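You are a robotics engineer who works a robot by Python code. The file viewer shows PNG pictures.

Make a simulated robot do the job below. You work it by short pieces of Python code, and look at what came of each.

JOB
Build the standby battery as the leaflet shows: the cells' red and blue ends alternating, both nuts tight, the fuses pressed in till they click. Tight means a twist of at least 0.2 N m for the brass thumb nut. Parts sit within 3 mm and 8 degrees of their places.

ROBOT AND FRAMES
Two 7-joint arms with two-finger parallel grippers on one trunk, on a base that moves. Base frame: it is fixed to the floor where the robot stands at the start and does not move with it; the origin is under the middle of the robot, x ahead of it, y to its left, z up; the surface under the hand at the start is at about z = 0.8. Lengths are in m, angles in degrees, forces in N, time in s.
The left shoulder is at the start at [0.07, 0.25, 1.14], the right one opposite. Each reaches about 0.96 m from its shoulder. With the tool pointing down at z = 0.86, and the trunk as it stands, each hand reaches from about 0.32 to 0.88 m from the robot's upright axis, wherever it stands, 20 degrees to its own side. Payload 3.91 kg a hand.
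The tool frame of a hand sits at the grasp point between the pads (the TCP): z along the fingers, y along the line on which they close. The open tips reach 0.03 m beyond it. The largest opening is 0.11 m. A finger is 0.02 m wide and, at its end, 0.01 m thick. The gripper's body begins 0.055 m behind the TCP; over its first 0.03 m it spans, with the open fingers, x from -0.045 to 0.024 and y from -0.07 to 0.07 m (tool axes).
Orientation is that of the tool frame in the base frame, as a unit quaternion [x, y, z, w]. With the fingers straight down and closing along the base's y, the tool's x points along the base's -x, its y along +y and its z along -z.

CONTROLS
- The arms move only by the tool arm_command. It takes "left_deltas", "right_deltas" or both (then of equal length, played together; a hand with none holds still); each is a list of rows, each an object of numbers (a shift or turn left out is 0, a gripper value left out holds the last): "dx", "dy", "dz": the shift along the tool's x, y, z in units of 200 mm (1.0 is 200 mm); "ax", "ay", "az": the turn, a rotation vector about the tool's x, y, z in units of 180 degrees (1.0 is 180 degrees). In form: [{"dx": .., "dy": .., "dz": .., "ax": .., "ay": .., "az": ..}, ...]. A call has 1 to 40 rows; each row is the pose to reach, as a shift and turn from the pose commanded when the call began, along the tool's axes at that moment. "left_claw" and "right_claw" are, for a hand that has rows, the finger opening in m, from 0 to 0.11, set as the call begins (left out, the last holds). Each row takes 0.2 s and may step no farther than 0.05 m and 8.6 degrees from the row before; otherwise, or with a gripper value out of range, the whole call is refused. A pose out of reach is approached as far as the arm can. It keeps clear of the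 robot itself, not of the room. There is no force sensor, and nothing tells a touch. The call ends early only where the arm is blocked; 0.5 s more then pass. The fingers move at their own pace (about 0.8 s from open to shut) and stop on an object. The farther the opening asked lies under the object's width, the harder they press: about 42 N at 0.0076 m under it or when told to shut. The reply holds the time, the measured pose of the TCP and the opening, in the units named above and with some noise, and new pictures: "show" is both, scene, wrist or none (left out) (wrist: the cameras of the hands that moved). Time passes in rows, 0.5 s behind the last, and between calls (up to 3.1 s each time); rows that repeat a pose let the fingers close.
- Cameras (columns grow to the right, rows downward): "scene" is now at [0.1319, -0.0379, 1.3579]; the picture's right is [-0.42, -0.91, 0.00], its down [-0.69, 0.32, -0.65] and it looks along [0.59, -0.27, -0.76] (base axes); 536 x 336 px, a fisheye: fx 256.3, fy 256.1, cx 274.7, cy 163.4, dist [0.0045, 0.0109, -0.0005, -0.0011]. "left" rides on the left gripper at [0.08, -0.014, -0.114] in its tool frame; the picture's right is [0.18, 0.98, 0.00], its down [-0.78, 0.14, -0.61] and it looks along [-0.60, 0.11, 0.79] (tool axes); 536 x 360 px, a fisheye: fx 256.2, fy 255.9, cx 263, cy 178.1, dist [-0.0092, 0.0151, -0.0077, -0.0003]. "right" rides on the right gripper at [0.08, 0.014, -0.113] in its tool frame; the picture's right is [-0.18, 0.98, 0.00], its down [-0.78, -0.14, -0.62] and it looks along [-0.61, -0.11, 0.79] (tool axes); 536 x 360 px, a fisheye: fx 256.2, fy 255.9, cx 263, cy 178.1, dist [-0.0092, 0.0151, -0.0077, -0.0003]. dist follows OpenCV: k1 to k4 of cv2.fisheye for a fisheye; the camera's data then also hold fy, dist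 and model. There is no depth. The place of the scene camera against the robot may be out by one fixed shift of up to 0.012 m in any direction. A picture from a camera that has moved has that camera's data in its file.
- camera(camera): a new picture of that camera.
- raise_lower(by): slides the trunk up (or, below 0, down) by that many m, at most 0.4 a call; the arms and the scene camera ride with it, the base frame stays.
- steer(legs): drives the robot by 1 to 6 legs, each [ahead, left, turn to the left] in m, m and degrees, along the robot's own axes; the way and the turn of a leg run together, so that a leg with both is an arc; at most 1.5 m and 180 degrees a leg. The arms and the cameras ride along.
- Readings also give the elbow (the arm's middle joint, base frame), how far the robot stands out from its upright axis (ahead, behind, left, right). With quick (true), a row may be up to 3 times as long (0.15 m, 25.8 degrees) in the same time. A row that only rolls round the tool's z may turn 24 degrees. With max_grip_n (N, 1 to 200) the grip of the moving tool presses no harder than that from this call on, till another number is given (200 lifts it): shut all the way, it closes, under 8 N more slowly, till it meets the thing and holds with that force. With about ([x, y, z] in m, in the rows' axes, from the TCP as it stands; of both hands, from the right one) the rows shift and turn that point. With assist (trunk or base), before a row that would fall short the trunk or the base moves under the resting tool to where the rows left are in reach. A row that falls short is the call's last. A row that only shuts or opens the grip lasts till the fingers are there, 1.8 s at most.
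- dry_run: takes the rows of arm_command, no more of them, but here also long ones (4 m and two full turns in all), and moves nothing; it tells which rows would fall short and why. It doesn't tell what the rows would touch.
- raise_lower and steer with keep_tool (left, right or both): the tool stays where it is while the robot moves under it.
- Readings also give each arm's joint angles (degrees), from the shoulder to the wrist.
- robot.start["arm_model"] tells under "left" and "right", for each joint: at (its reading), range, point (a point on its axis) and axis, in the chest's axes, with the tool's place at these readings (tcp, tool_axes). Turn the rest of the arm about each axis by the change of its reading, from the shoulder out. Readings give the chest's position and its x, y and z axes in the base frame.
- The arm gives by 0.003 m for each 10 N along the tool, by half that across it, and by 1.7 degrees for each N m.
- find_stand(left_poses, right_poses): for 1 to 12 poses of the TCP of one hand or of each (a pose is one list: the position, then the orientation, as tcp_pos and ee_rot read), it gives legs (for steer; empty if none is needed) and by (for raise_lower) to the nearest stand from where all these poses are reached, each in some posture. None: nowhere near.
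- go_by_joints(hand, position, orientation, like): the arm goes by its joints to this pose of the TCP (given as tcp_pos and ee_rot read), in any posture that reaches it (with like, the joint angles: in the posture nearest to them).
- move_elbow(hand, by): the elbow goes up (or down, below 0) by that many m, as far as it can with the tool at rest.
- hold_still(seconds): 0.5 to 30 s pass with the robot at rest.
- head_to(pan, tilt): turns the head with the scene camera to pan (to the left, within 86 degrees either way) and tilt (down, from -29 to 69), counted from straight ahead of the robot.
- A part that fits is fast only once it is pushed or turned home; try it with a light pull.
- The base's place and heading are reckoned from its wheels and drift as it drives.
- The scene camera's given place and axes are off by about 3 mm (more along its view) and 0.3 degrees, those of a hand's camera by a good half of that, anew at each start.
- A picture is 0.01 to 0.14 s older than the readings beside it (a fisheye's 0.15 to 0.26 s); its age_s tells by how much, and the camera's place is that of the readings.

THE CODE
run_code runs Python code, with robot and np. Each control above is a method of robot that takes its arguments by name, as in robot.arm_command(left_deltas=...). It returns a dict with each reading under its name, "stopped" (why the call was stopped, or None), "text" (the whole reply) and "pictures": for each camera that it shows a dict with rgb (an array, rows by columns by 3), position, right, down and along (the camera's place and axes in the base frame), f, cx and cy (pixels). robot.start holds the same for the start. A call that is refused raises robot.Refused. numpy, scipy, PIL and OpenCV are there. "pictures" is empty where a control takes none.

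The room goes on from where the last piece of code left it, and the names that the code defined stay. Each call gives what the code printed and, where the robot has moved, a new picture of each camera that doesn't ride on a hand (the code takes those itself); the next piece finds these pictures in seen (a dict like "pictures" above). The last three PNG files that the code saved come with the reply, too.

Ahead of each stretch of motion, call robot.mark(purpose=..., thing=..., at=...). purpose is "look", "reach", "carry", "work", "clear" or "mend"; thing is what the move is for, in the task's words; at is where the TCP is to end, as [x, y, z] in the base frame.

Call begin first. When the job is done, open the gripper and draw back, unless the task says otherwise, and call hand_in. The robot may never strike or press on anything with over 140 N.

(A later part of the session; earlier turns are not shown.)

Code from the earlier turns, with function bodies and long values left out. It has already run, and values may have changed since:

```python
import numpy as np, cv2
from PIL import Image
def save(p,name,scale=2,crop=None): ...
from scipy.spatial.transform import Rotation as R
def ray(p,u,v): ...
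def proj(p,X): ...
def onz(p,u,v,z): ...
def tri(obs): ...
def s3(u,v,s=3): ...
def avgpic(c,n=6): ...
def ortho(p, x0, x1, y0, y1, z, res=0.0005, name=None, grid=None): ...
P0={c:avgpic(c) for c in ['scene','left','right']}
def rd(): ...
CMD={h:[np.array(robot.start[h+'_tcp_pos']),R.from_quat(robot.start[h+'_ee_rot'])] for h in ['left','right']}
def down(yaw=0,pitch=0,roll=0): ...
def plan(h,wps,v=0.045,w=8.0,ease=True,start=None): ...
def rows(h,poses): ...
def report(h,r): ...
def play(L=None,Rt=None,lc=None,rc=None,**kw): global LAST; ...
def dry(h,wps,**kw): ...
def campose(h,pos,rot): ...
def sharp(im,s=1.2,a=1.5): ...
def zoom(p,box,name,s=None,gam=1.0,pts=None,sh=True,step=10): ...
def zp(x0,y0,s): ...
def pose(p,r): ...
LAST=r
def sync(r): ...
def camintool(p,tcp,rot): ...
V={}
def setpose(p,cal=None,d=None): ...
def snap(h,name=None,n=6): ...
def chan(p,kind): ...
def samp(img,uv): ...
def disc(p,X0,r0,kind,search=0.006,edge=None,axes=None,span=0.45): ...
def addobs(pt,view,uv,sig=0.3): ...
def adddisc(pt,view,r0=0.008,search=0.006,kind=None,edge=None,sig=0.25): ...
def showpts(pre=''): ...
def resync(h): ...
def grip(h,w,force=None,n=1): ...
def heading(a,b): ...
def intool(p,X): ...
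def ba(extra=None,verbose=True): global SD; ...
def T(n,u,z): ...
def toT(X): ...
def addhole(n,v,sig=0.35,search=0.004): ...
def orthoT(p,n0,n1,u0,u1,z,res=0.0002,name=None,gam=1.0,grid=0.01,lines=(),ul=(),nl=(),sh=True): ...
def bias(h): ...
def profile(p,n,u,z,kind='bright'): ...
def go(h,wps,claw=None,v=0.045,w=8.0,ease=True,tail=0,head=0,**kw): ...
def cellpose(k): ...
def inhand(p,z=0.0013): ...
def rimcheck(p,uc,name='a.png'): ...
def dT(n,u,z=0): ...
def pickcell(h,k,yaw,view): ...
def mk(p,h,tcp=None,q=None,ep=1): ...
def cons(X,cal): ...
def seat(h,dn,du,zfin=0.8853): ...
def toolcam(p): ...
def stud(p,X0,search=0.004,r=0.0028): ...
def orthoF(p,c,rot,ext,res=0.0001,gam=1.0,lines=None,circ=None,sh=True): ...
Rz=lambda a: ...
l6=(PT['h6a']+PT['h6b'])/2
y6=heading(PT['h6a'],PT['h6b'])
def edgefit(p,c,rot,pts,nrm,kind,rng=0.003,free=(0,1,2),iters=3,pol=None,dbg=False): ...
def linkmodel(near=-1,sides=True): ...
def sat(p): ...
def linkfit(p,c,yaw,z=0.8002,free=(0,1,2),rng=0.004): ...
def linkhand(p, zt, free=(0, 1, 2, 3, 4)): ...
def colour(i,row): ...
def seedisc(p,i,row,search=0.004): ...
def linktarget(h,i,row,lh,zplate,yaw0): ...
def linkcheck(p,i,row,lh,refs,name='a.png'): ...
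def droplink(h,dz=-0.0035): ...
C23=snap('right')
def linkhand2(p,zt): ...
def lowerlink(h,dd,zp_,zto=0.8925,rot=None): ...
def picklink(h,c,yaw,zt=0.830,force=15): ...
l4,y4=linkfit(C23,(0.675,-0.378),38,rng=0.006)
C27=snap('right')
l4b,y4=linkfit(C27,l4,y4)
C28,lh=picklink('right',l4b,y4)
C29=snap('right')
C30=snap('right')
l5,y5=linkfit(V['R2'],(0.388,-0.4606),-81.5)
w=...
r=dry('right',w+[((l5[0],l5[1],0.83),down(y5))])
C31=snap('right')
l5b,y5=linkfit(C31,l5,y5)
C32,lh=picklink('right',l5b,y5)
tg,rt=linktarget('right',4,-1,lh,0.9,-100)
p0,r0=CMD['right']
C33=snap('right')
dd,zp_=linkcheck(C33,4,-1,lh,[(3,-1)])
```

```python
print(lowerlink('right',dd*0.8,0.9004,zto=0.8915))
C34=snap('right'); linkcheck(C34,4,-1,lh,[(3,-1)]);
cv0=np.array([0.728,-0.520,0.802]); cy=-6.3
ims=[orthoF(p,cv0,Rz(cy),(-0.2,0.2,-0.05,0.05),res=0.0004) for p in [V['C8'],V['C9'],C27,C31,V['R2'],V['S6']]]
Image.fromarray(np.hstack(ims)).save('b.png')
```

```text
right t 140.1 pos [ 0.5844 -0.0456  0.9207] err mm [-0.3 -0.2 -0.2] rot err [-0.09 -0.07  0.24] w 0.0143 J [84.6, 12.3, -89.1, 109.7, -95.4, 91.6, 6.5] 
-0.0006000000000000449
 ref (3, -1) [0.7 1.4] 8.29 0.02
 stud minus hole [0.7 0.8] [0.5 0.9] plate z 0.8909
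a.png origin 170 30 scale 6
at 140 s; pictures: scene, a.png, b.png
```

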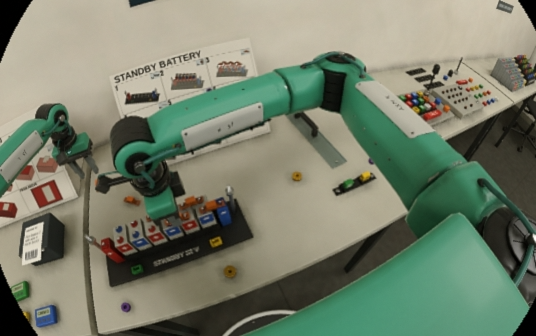

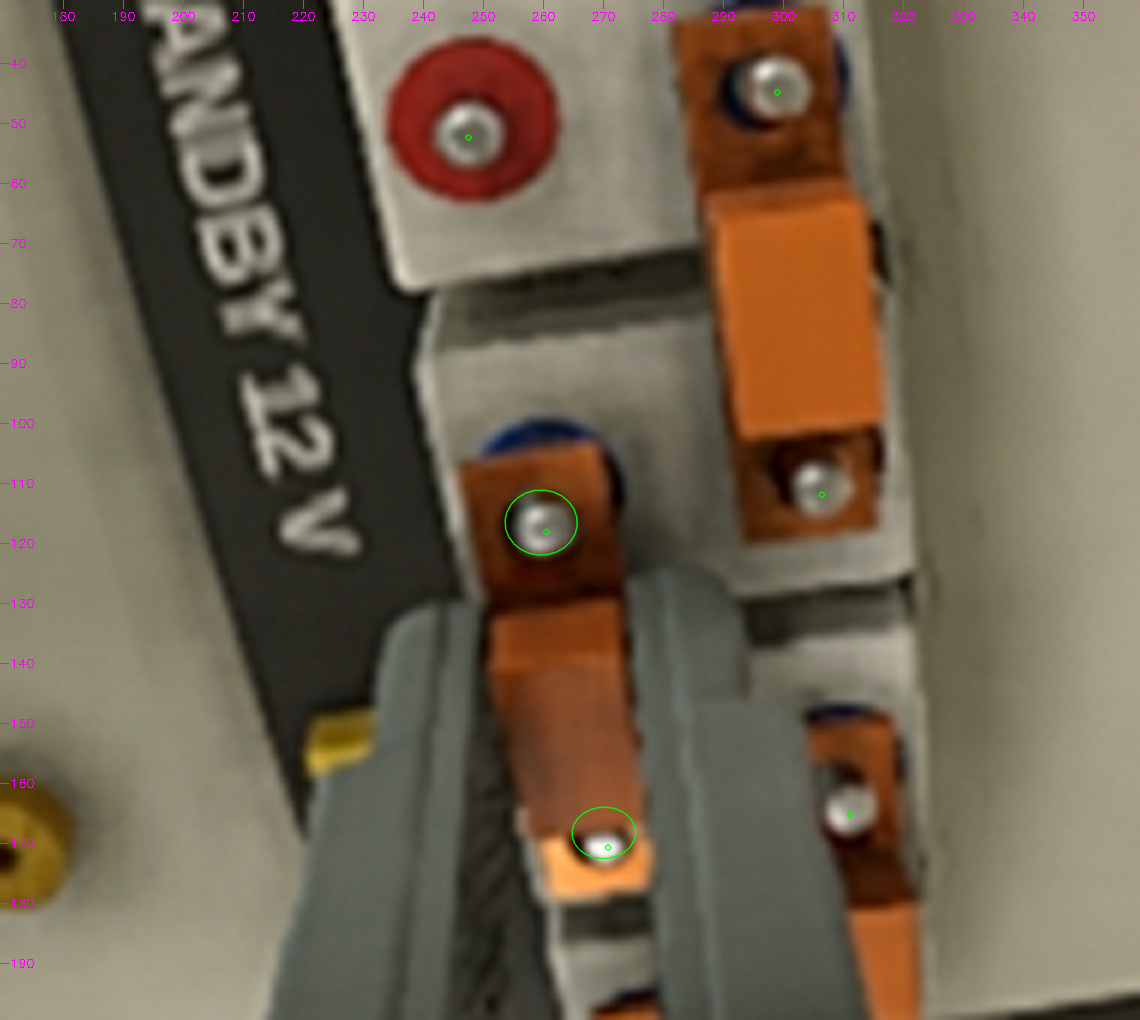

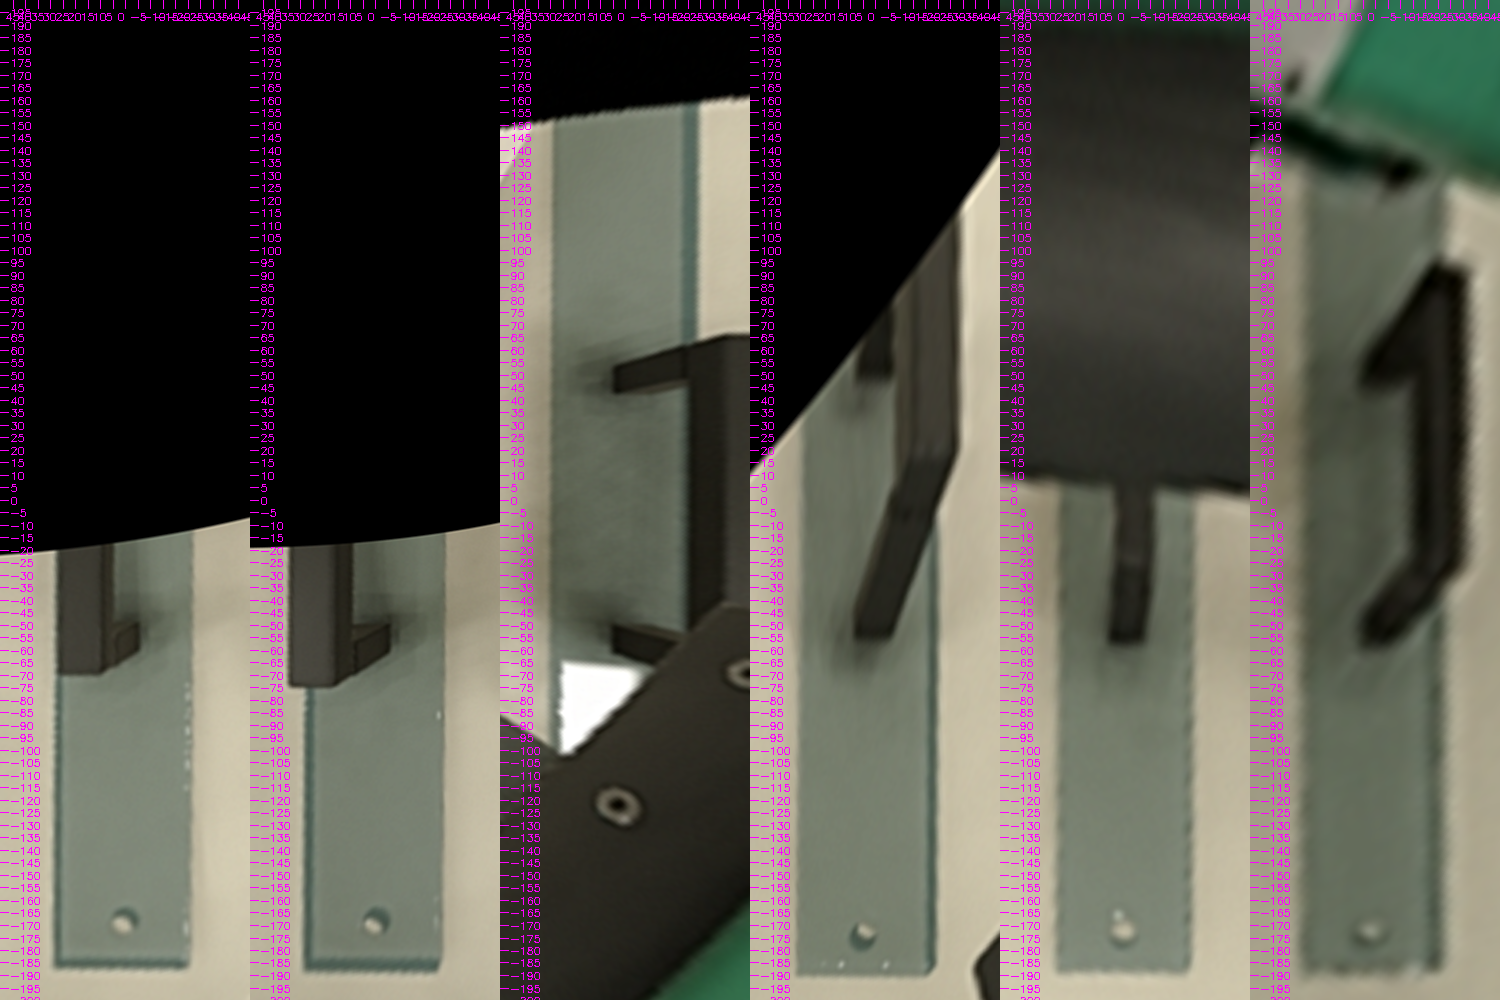

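```python
droplink('right',-0.003)
cv0=np.array([0.726,-0.520,0.802]); cy=-7.2
p0,r0=CMD['right']
wr=[(p0+[0,0,0.055],r0,0.03),(T(0.05,-0.25,0.985),down(-135)),((cv0[0],cv0[1],0.99),down(cy-180))]
r=dry('right',wr)
B14=snap('left'); l6,y6=linkfit(B14,l6,y6)
robot.mark(purpose='clear',thing='link',at=[cv0[0],cv0[1],0.99])
pr=[tuple(CMD['right'])]+plan('right',wr)
b=bias('left'); b[2]=0; tg=np.array([l6[0],l6[1],0.830])-b
play(Rt=pr,rc=0.022)
robot.mark(purpose='reach',thing='link',at=tg.tolist())
B15,lh=picklink('left',l6,y6)
zoom(B15,(190,70,340,200),'b.png',5)
C35=snap('right','C35'); save(C35,'c.png',2)
S8=snap('scene'); zoom(S8,(80,170,270,300),'a.png');
```

```text
right t 140.6 pos [ 0.5835 -0.0446  0.92  ] err mm [-1.2  0.8  2.1] rot err [-0.09 -0.07  0.4 ] w 0.0143 J [84.4, 12.2, -89.3, 109.6, -95.6, 91.4, 6.4] 
15 every row is in reach
link [0.894  0.1458 0.8002] yaw -11.4 grow/scale [0. 0.] e 0.23 ok 1.00
right t 144.5 pos [ 0.7243 -0.5223  0.9903] err mm [-1.7 -2.3  0.3] rot err [ 0.01  0.23 -0.25] w 0.0226 J [89.1, 52.0, -82.2, 81.9, -91.7, 96.8, 26.8] 
left t 146.0 pos [0.8931 0.1455 0.829 ] err mm [-0.4  0.9 -1. ] rot err [ 0.1  -0.13  0.33] w 0.0398 J [81.1, 38.3, -92.9, 71.2, -94.1, 79.5, -147.4] 
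left t 148.3 pos [0.893  0.1453 0.829 ] err mm [-0.5  0.7 -1. ] rot err [0.01 0.11 0.22] w 0.0143 J [81.1, 38.2, -92.9, 70.9, -94.0, 79.7, -147.6] 
in hand [-1.28 -0.15 29.8 ] [-0.0002  0.    ] e 0.14 ok 1.00
b.png origin 190 70 scale 5
a.png origin 80 170 scale 7
at 148 s; pictures: scene, b.png, c.png, a.png
```

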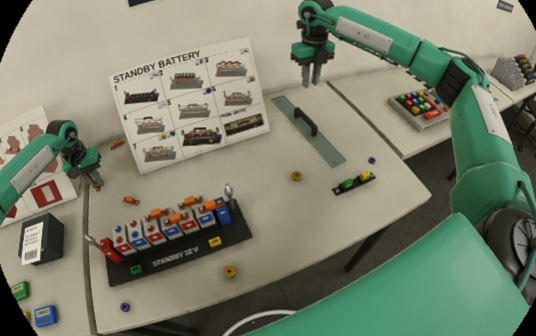

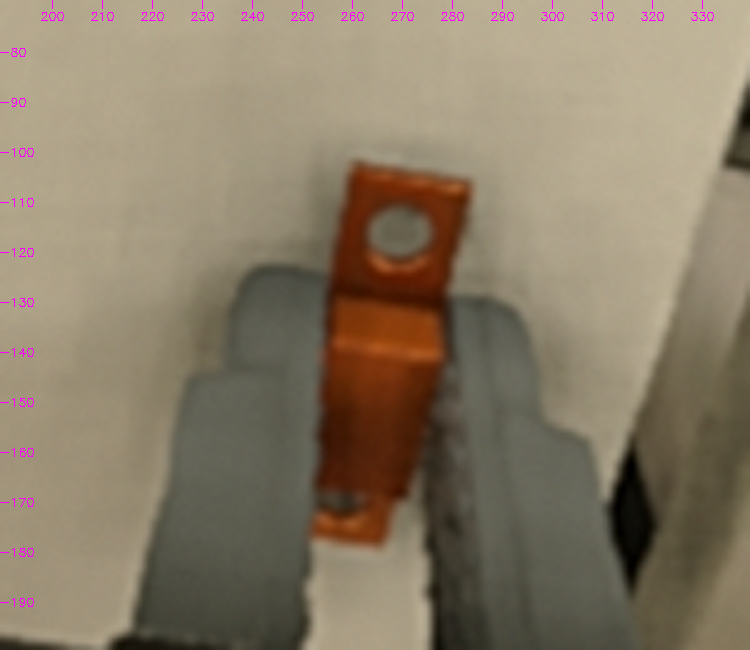

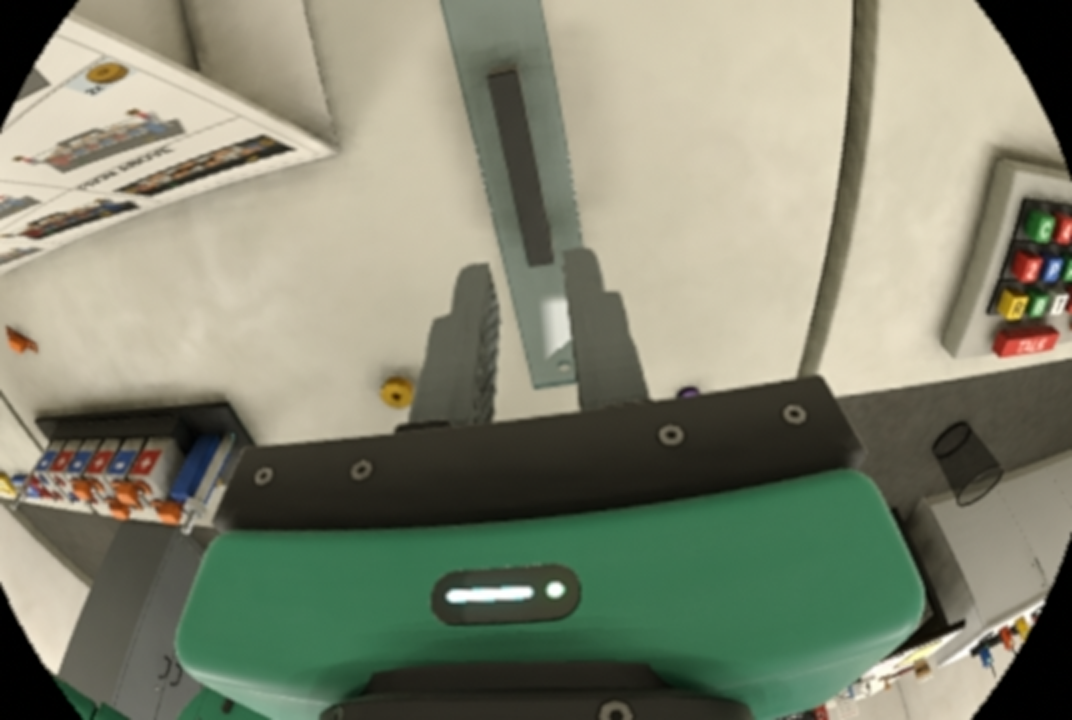

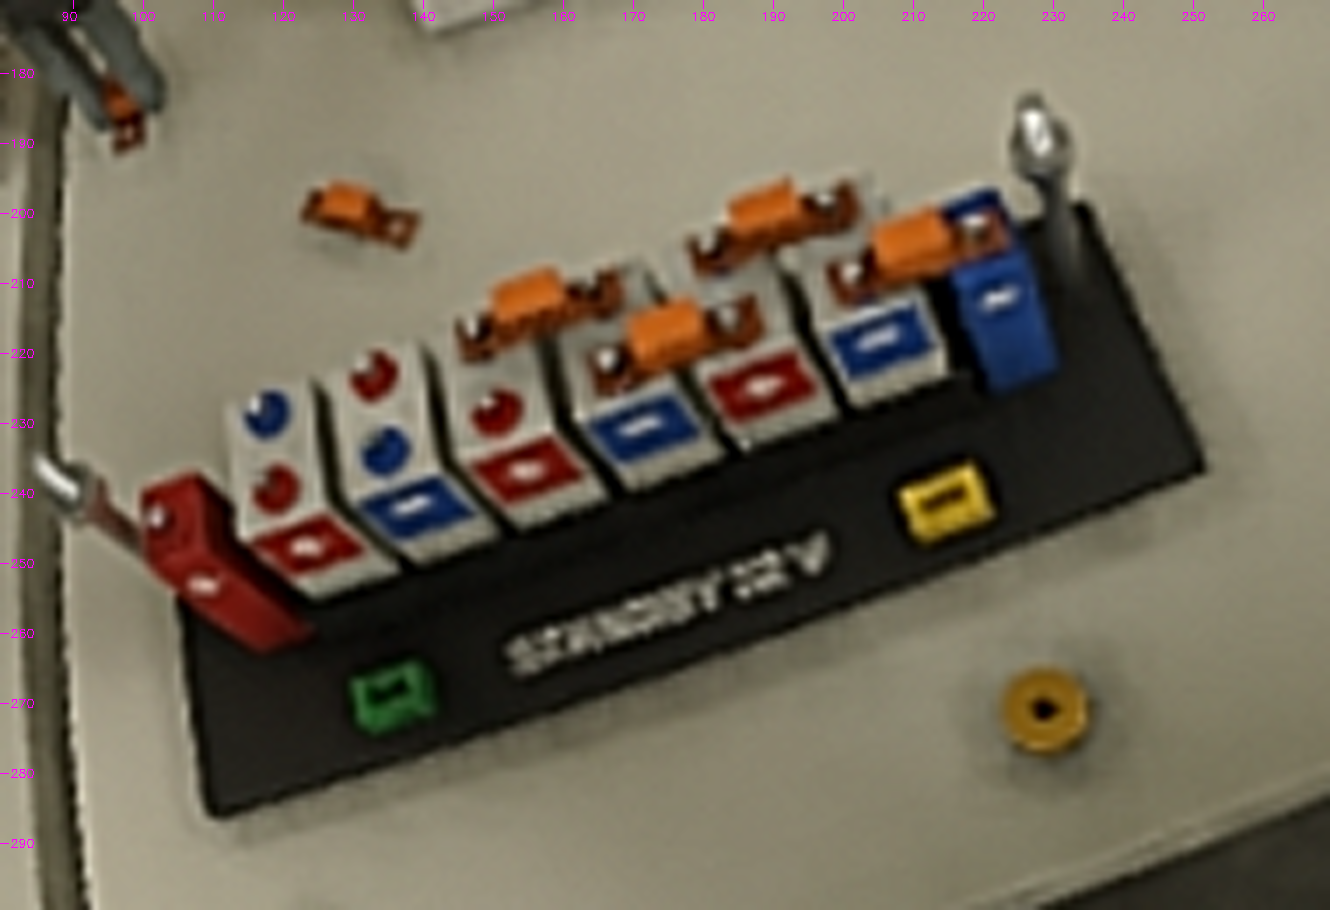

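```python
lh=linkhand2(B15,0.0293)
tg,rt=linktarget('left',0,-1,lh,0.9,80)
p0,r0=CMD['left']
robot.mark(purpose='carry',thing='link',at=(tg-[0,0,0.013]).tolist())
go('left',[(p0+[0,0,0.03],r0,0.025),(T(0.15,0.15,0.95),down(30)),(T(0.04,0.11,0.97),down(70)),(tg+dT(0,0,0.022),rt),(tg,rt,0.012)],tail=2)
B16=snap('left')
dd,zp_=linkcheck(B16,0,-1,lh,[(1,1),(2,-1),(2,1)])
```

```text
in hand [-1.08 -0.21 29.3 ] [-0.0002  0.    ] e 0.16 ok 1.00
left t 152.2 pos [0.6109 0.1095 0.9299] err mm [-0.4  0.9  0.6] rot err [-0.04  0.41  0.14] w 0.0143 J [87.1, 54.4, -90.0, 128.8, -92.6, 89.2, -15.7] 
 ref (1, 1) [-0.5  1.5] 8.43 0.15
 ref (2, -1) [-0.5  1.3] 8.32 0.08
 ref (2, 1) [-0.3  1.4] 8.31 0.07
 stud minus hole [0.4 0.8] [0.3 0.4] plate z 0.9006
a.png origin 170 30 scale 6
at 152 s; pictures: scene, a.png
```

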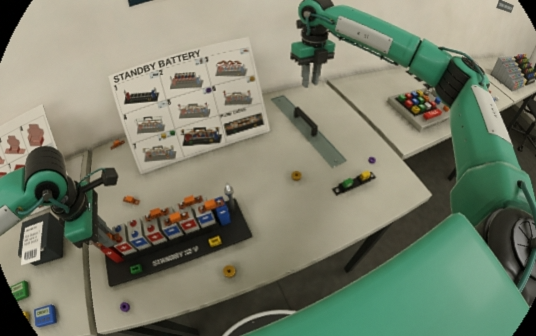

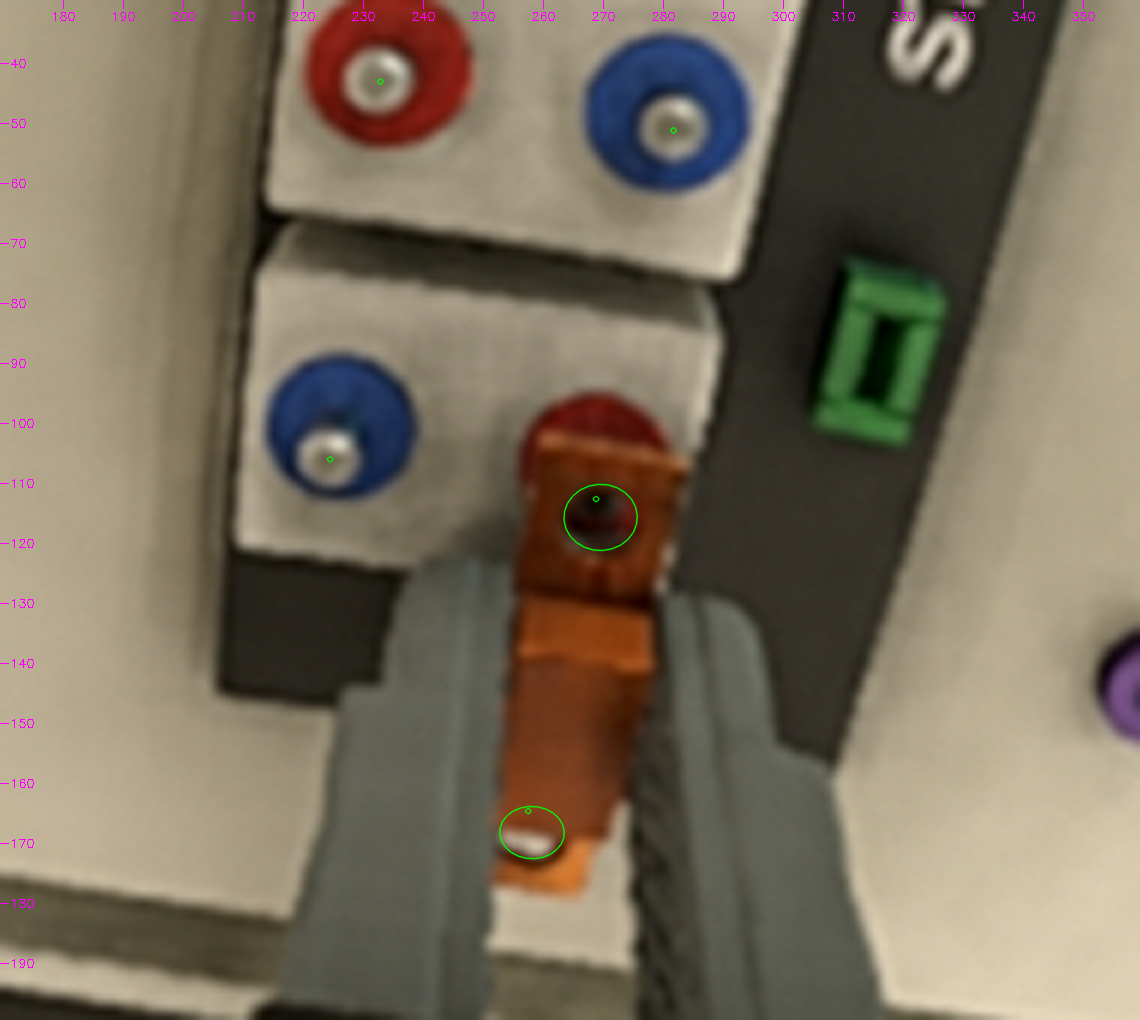

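```python
print(lowerlink('left',dd*0.8,0.9003,zto=0.8915))
B17=snap('left'); linkcheck(B17,0,-1,lh,[(1,1),(2,-1),(2,1)]);
l1,y1=linkfit(V['B7'],(0.768,0.056),44)
```

```text
left t 153.4 pos [0.6112 0.1087 0.9206] err mm [-0.4 -0.3  0.1] rot err [-0.04  0.41  0.14] w 0.0143 J [86.2, 54.5, -90.4, 128.6, -93.8, 88.5, -15.9] 
-0.0004999999999999449
 ref (1, 1) [-0.5 -0.1] 8.39 0.12
 ref (2, -1) [-0.5 -0.1] 8.31 0.06
 ref (2, 1) [-0.4  0.1] 8.27 0.02
 stud minus hole [-0.1  0.1] [-0.2 -0.3] plate z 0.8913
a.png origin 170 30 scale 6
link [0.768  0.0551 0.8002] yaw 44.4 grow/scale [0. 0.] e 0.14 ok 1.00
at 153 s; pictures: scene, a.png
```

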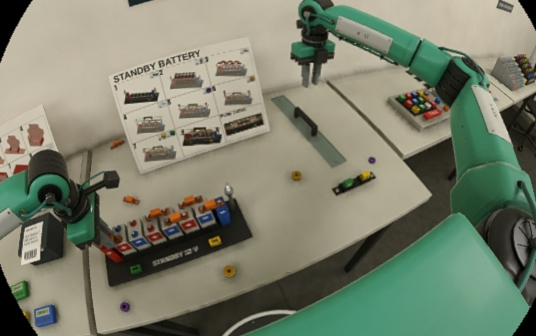

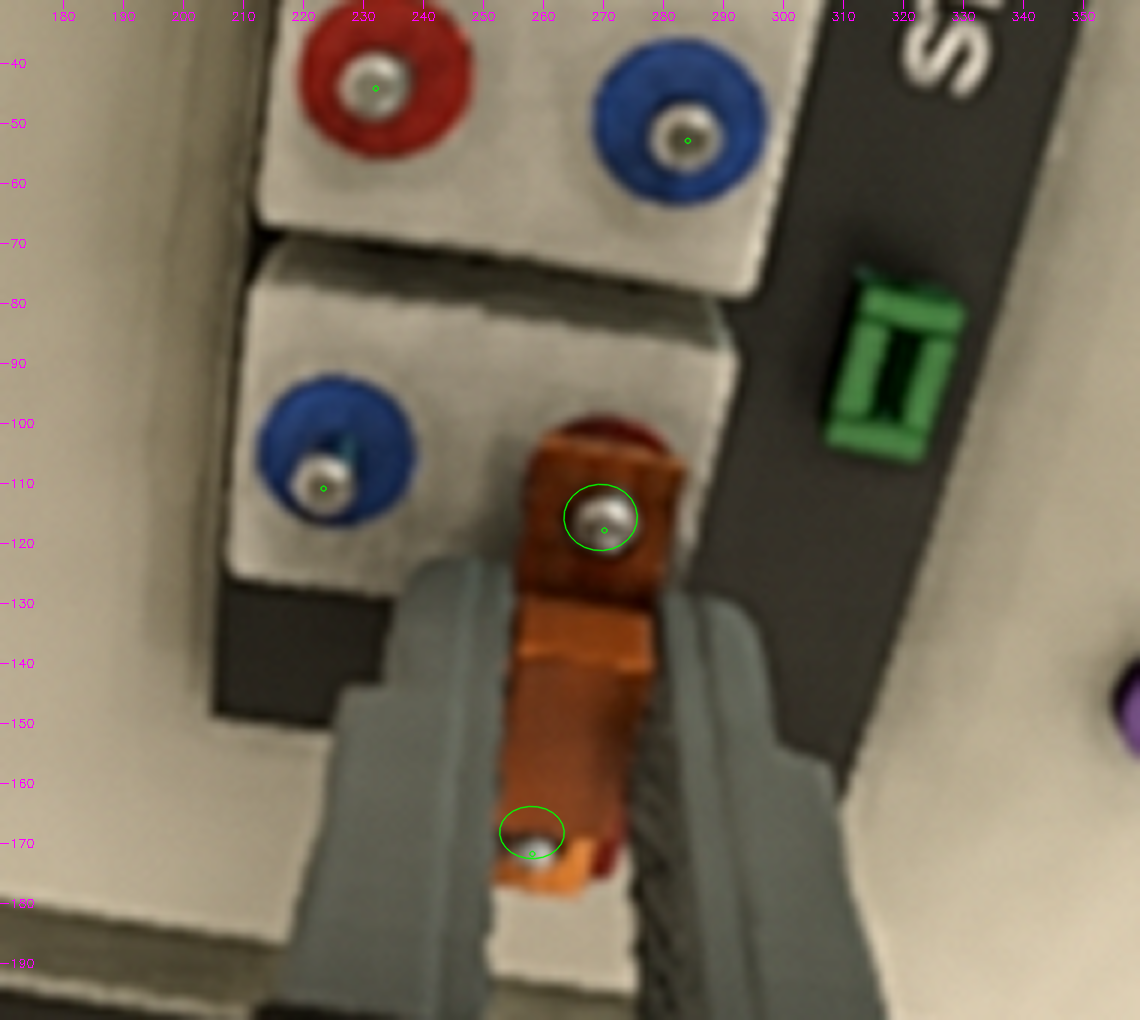

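```python
droplink('left',-0.003)
p0,r0=CMD['left']
robot.mark(purpose='reach',thing='link',at=[l1[0],l1[1],0.83])
go('left',[(p0+[0,0,0.04],r0,0.03),(T(0.10,0.10,0.95),down(58)),((l1[0],l1[1],0.905),down(y1)),((l1[0],l1[1],0.875),down(y1))],claw=0.03,head=1,tail=2)
B18=snap('left'); save(B18,'c.png',2)
l1b,y1=linkfit(B18,l1,y1); assert np.linalg.norm(l1b-l1)<0.005
B19,lh=picklink('left',l1b,y1,zt=0.8305)
lh=linkhand2(B19,0.0298)
zoom(B19,(190,70,340,200),'b.png',5)
tg,rt=linktarget('left',1,1,lh,0.9,80)
p0,r0=CMD['left']
robot.mark(purpose='carry',thing='link',at=(tg-[0,0,0.013]).tolist())
go('left',[(p0+[0,0,0.03],r0,0.025),(T(0.11,0.085,0.945),down(62)),(tg+dT(0,0,0.024),rt),(tg,rt,0.012)],tail=2)
B20=snap('left')
dd,zp_=linkcheck(B20,1,1,lh,[(2,-1),(3,-1)])
```

```text
left t 153.8 pos [0.6119 0.1095 0.9188] err mm [0.3 0.5 1.3] rot err [-0.04  0.41  0.14] w 0.0143 J [86.0, 54.5, -90.6, 128.6, -94.1, 88.3, -15.9] 
left t 156.4 pos [0.7679 0.0549 0.8746] err mm [-0.1 -0.2 -0.4] rot err [0.13 0.3  0.31] w 0.0299 J [83.8, 39.4, -92.4, 97.1, -95.6, 84.3, -66.9] 
link [0.7678 0.0557 0.8002] yaw 45.3 grow/scale [0. 0.] e 0.22 ok 1.00
left t 157.7 pos [0.7673 0.0552 0.831 ] err mm [-0.6 -0.7  0.5] rot err [ 0.08  0.41 -0.06] w 0.0299 J [80.2, 38.9, -93.9, 95.6, -98.7, 80.8, -66.8] 
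left t 159.4 pos [0.7673 0.0552 0.8313] err mm [-0.6 -0.7  0.8] rot err [-0.03  0.36 -0.06] w 0.0146 J [80.2, 38.9, -93.9, 95.6, -98.7, 80.9, -66.8] 
in hand [ 0.42 -0.16 30.3 ] [-0.0002  0.    ] e 0.12 ok 1.00
in hand [ 0.62 -0.21 29.8 ] [-0.0002  0.    ] e 0.13 ok 1.00
b.png origin 190 70 scale 5
left t 161.9 pos [0.6312 0.0664 0.9296] err mm [-0.8  0.5 -0.2] rot err [0.09 0.07 0.  ] w 0.0146 J [88.2, 47.0, -90.6, 123.2, -92.2, 89.1, -13.2] 
 ref (2, -1) [-1.   0.4] 8.48 0.07
 ref (3, -1) [-1.1  0.2] 8.38 0.1
 stud minus hole [-0.1 -0.1] [-0.1 -0. ] plate z 0.8998
a.png origin 170 30 scale 6
at 162 s; pictures: scene, c.png, b.png, a.png
```

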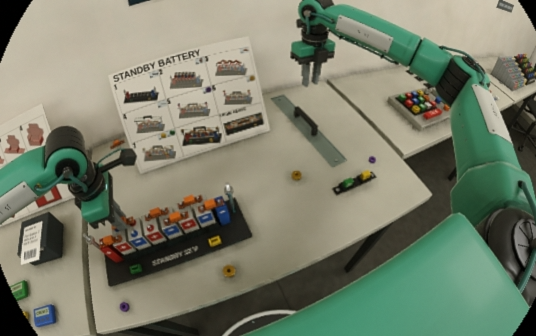

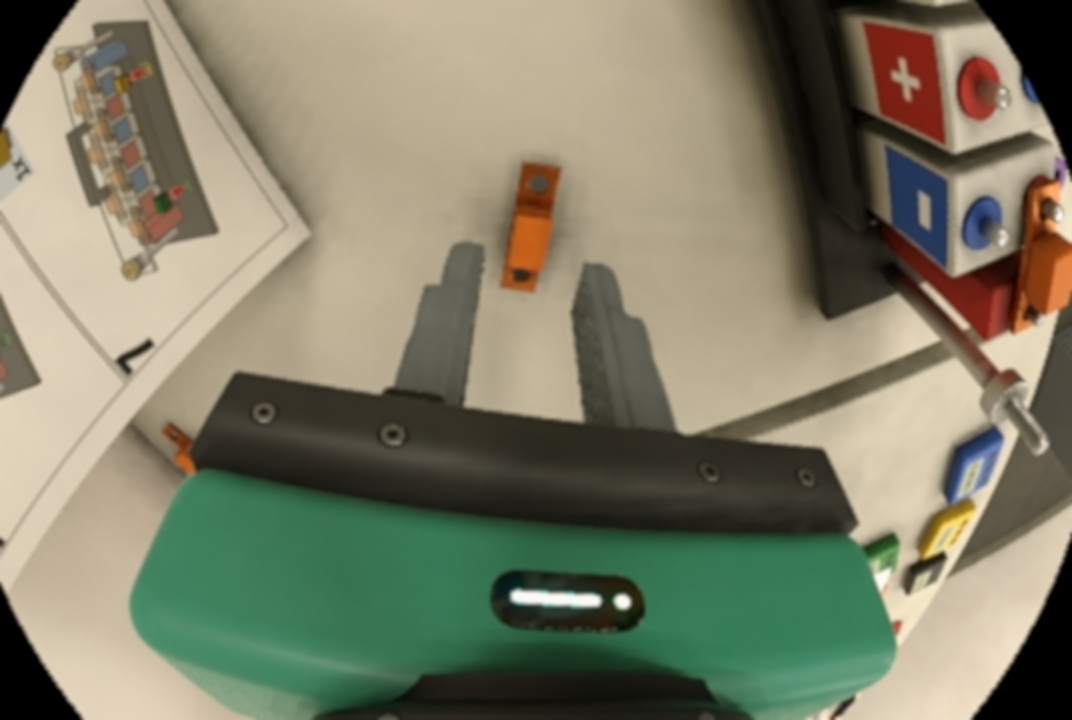

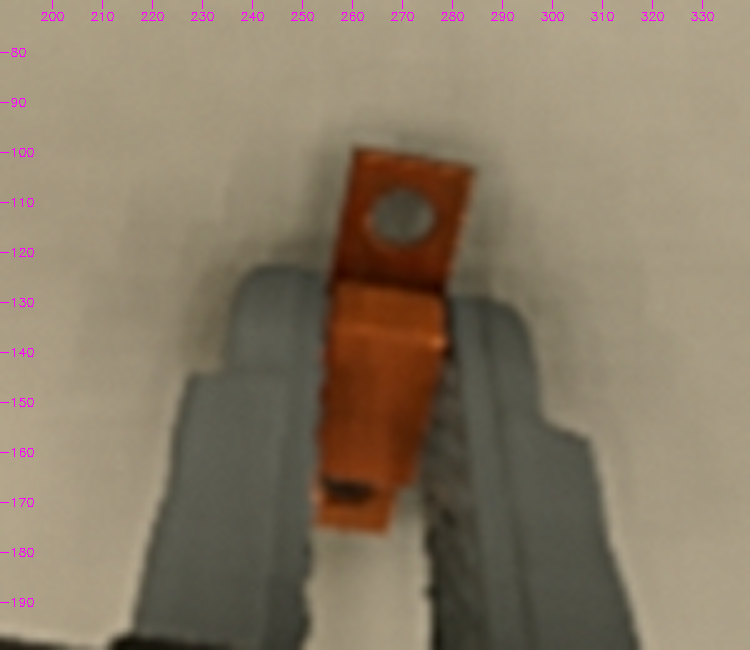

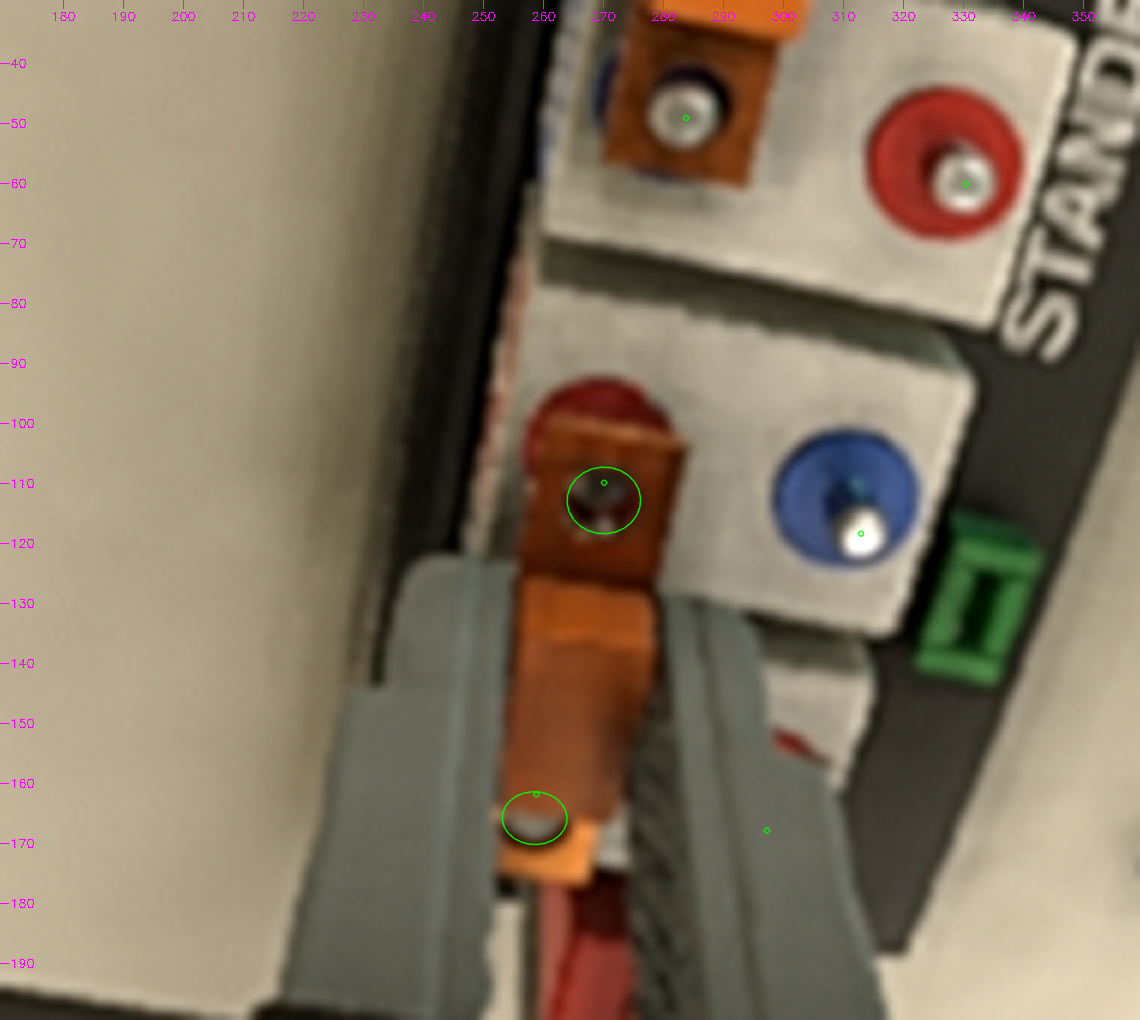

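```python
print(lowerlink('left',dd*0.8,0.9,zto=0.8912))
B21=snap('left'); linkcheck(B21,1,1,lh,[(2,-1),(3,-1)]);
S0=mk(dict(P0['scene']),'scene',ep=1); S0['given']=V['S1']['given']; setpose(S0)
tcp0=np.array(robot.start['left_tcp_pos'])
im=orthoF(S0,tcp0+[-0.024,0,0],R.from_matrix(np.array([[0,0,1],[0,1,0],[-1,0,0]]).T),(-0.05,0.26,-0.11,0.11),res=0.0003)
Image.fromarray(im).save('b.png')
l7,y7=linkfit(V['B8'],(1.031,0.047),90)
zoom(B18,(60,190,140,260),'c.png');
```

```text
left t 163.2 pos [0.6315 0.0659 0.9222] err mm [-0.4  0.1  1.2] rot err [ 0.07 -0.09  0.  ] w 0.0146 J [87.4, 46.8, -91.0, 123.1, -93.3, 88.5, -13.1] 
0.0014000000000000679
 ref (2, -1) [-0.8  0.9] 8.54 0.03
 ref (3, -1) [-0.9  0.6] 8.42 0.1
 stud minus hole [-0.4  0.8] [-0.4  0.9] plate z 0.8924
a.png origin 170 30 scale 6
link [1.0313 0.0487 0.8002] yaw 91.9 grow/scale [0. 0.] e 0.16 ok 0.60
c.png origin 60 190 scale 15
at 163 s; pictures: scene, a.png, b.png, c.png
```

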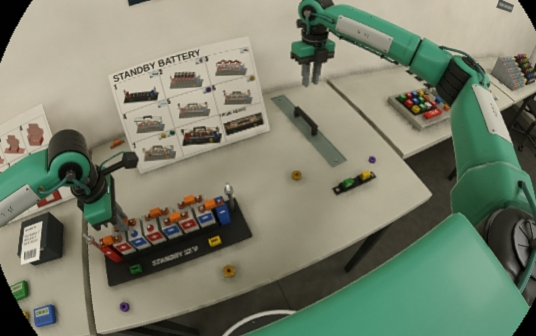

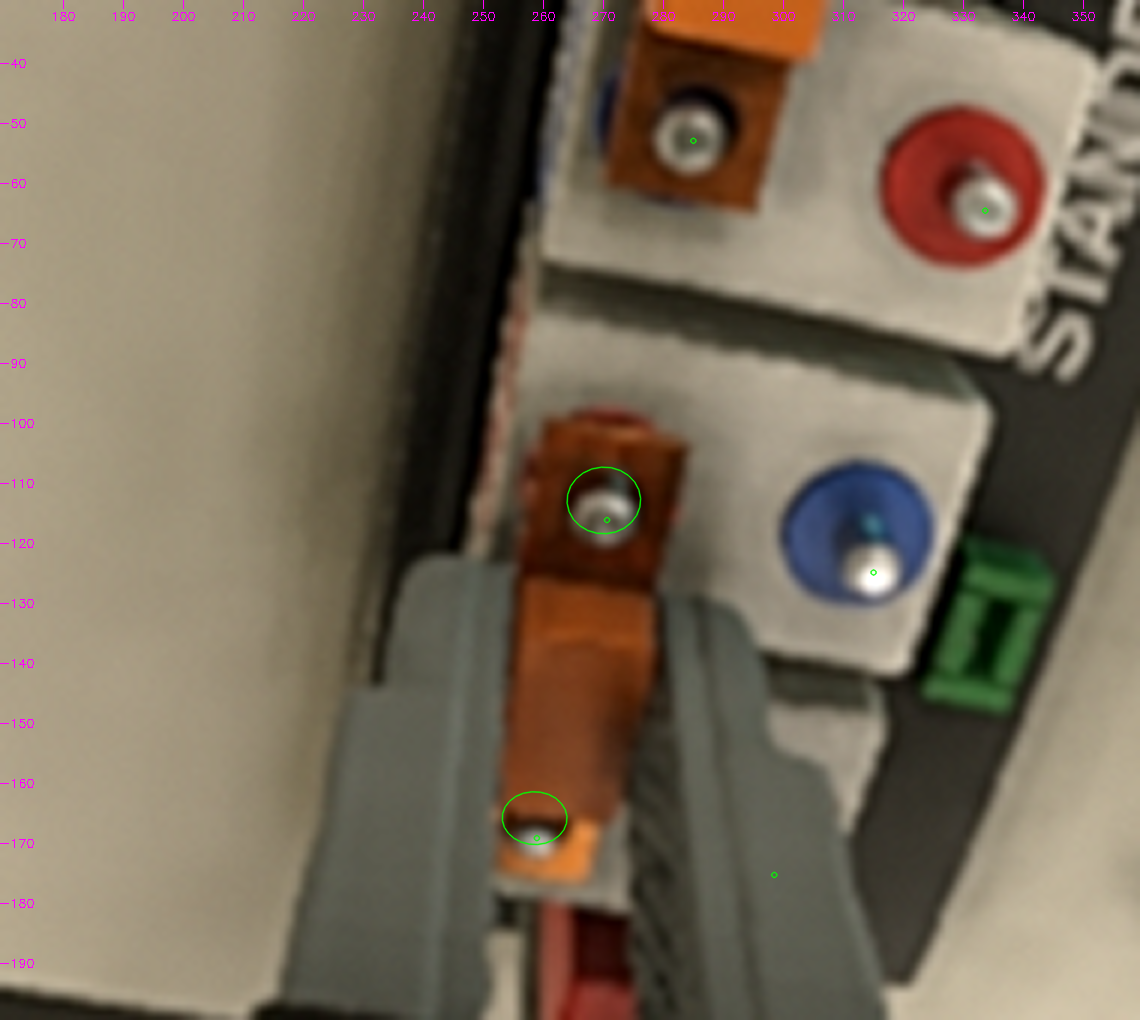

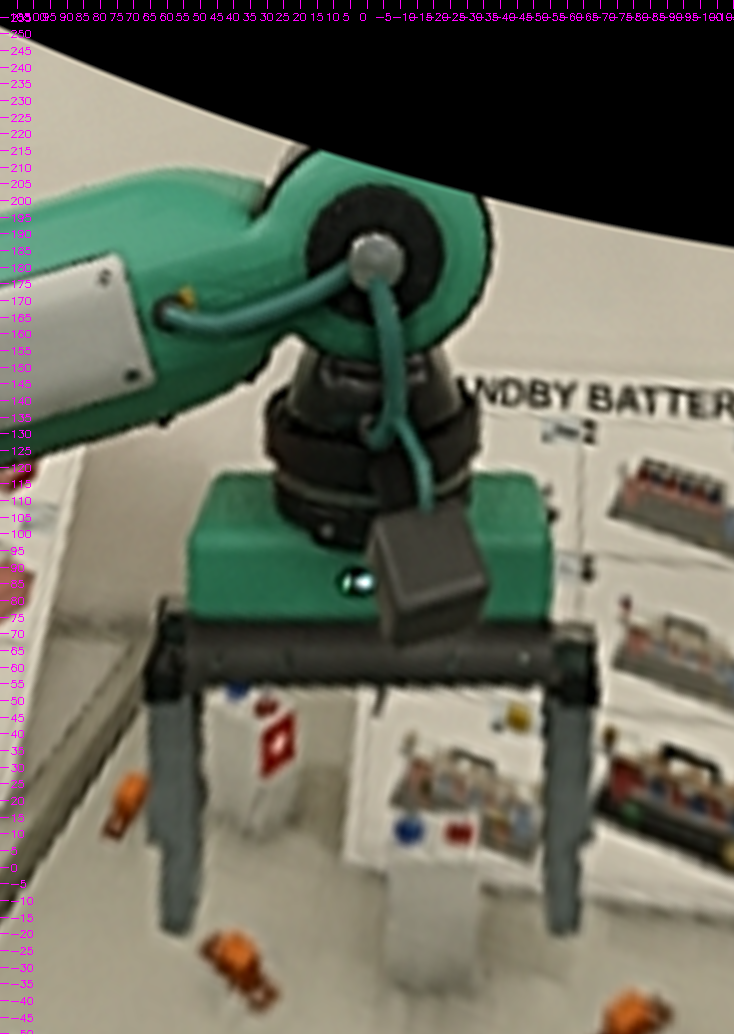

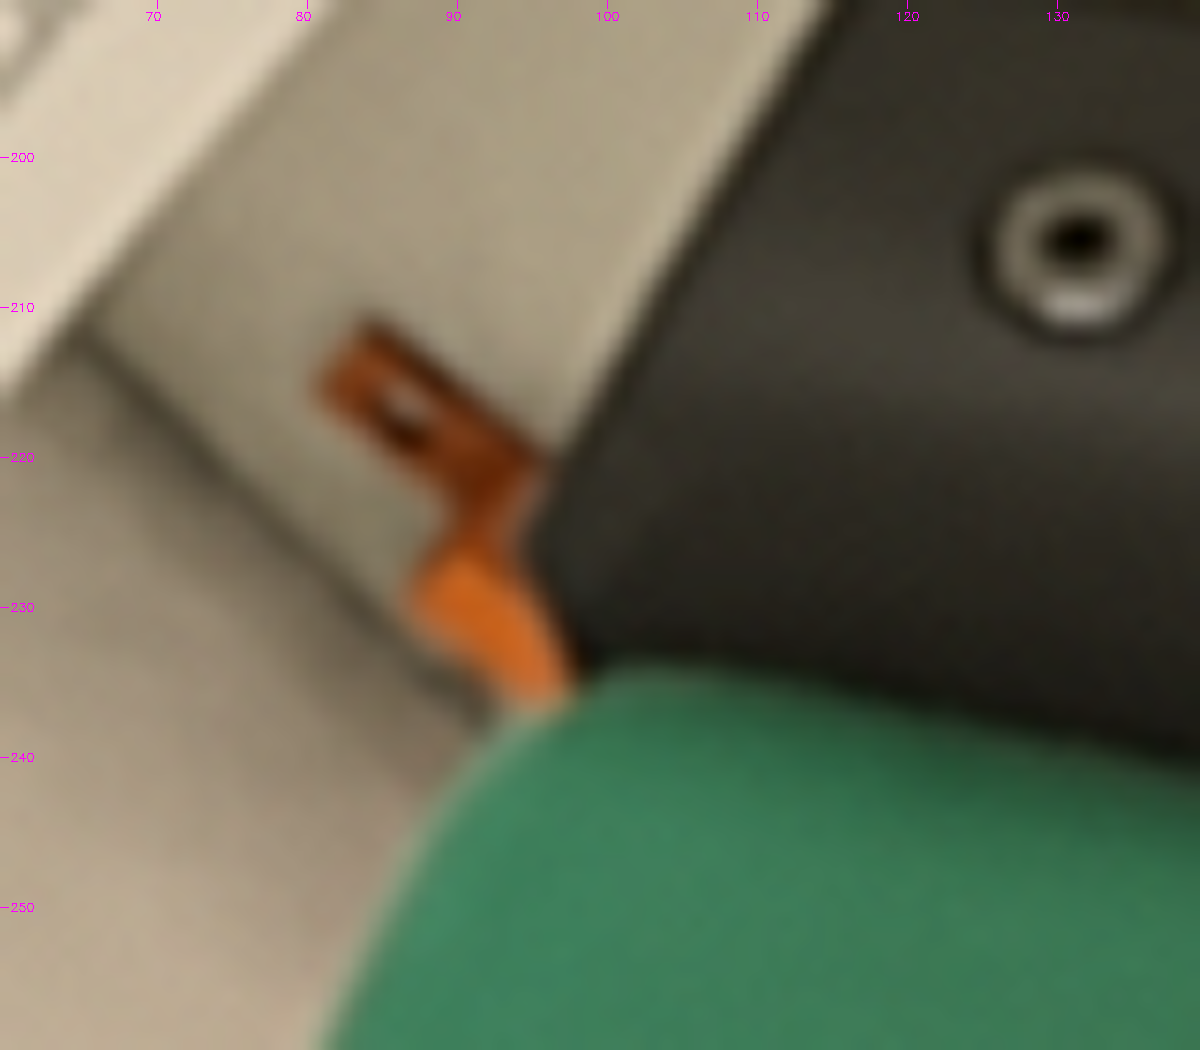

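```python
def tilted(yaw,th): 
    h=yaw-270; return Rz(h)*R.from_euler('y',-th,degrees=True)*Rz(-h)*down(yaw)
y7=270.8; R7=tilted(y7,20)
tip=np.array([1.0315,0.048,0.806]); g7=tip-R7.apply([0,0,0.03]); print(g7,R7.apply([0,0,1]),R7.apply([1,0,0]))
p0,r0=CMD['left']
w7=[(p0+[0,0,0.05],r0,0.03),((0.73,0.09,0.985),down(140)),((0.80,0.105,0.98),down(210)),((0.88,0.10,0.95),tilted(255,10)),(g7+[-0.045,0.012,0.06],R7),(g7+[-0.012,0,0.04],R7,0.02)]
r=dry('left',w7+[(g7,R7)])
corn=np.array([[x,y,z] for x in(-0.045,0.024) for y in(-0.056,0.056) for z in(-0.055,-0.10)]+[[0.10,-0.035,-0.13],[0.10,0.005,-0.13],[0.10,-0.035,-0.095]])
nrm=np.array([np.cos(np.radians(-10)),np.sin(np.radians(-10)),0]); un=np.array([-nrm[1],nrm[0],0])
def clear(ps):
    w=1;l=1
    for p,r in ps:
        C=p+r.apply(corn); w=min(w,((np.array([1.068,0.047,0])-C)@nrm).min())
        d=C-[0.842,0,0.8]; front=(d[:,2]*0.68-d@nrm)*0.83; side=d@un
        l=min(l,np.maximum(front,side).min())
    print('wall %.3f leaflet %.3f'%(w,l))
clear(plan('left',w7+[(g7,R7)]))
```

```text
[1.0212404  0.04785674 0.83419078] [ 0.3419868   0.00477535 -0.93969262] [-1.39621803e-02  9.99902524e-01  1.38777878e-16]
31 left hand would fall short: row 26, 27, 28, 29, 30, 31 (row 26: joint 7 at its end (1 is at the shoulder); short by 0.006 m and 50.0 degrees; another posture of the arm reaches the last pose; with assist the robot looks for a place from which the rows are in reach)
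wall 0.005 leaflet 0.017
at 163 s; pictures: scene
```

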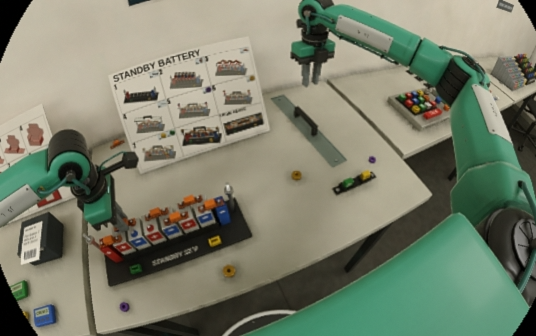

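```python
def rows(h,poses):
    p0,r0=CMD[h]; o=[]; prev=np.zeros(3)
    for p,r in poses:
        d=r0.inv().apply(p-p0)/0.2; a=(r0.inv()*r).as_rotvec()/np.pi; n=np.linalg.norm(a)
        if n>1e-6:
            alt=a-2*a/n
            if np.linalg.norm(alt-prev)<np.linalg.norm(a-prev): a=alt
        prev=a
        o.append(dict(dx=float(d[0]),dy=float(d[1]),dz=float(d[2]),ax=float(a[0]),ay=float(a[1]),az=float(a[2])))
    return o
r=dry('left',w7+[(g7,R7)])
```

```text
31 every row is in reach
at 163 s; pictures: scene
```

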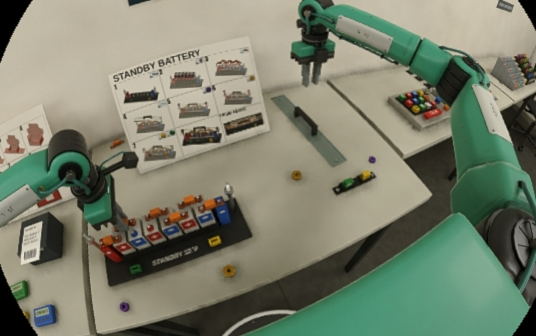

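```python
droplink('left',-0.003)
robot.mark(purpose='reach',thing='link',at=g7.tolist())
go('left',w7,claw=0.024,head=1,tail=2)
B22=snap('left'); save(B22,'a.png',3)
l7,y7b=linkfit(B22,l7,90.8)
ortho(B22,0.96,1.12,-0.04,0.14,0.7988,0.00016,'b.png',0.01);
```

```text
left t 163.7 pos [0.6312 0.0653 0.9209] err mm [-0.7 -0.5  2.9] rot err [0. 0. 0.] w 0.0146 J [87.2, 46.8, -91.1, 123.1, -93.6, 88.3, -13.1] 
left t 170.7 pos [1.0105 0.0483 0.8742] err mm [1.3 0.4 0. ] rot err [-0.13  0.13 -0.08] w 0.0244 J [83.0, 21.6, -90.0, 51.2, -107.2, 68.8, 134.2] 
link [1.0332 0.0487 0.8002] yaw 91.2 grow/scale [0. 0.] e 0.15 ok 1.00
at 171 s; pictures: scene, a.png, b.png
```

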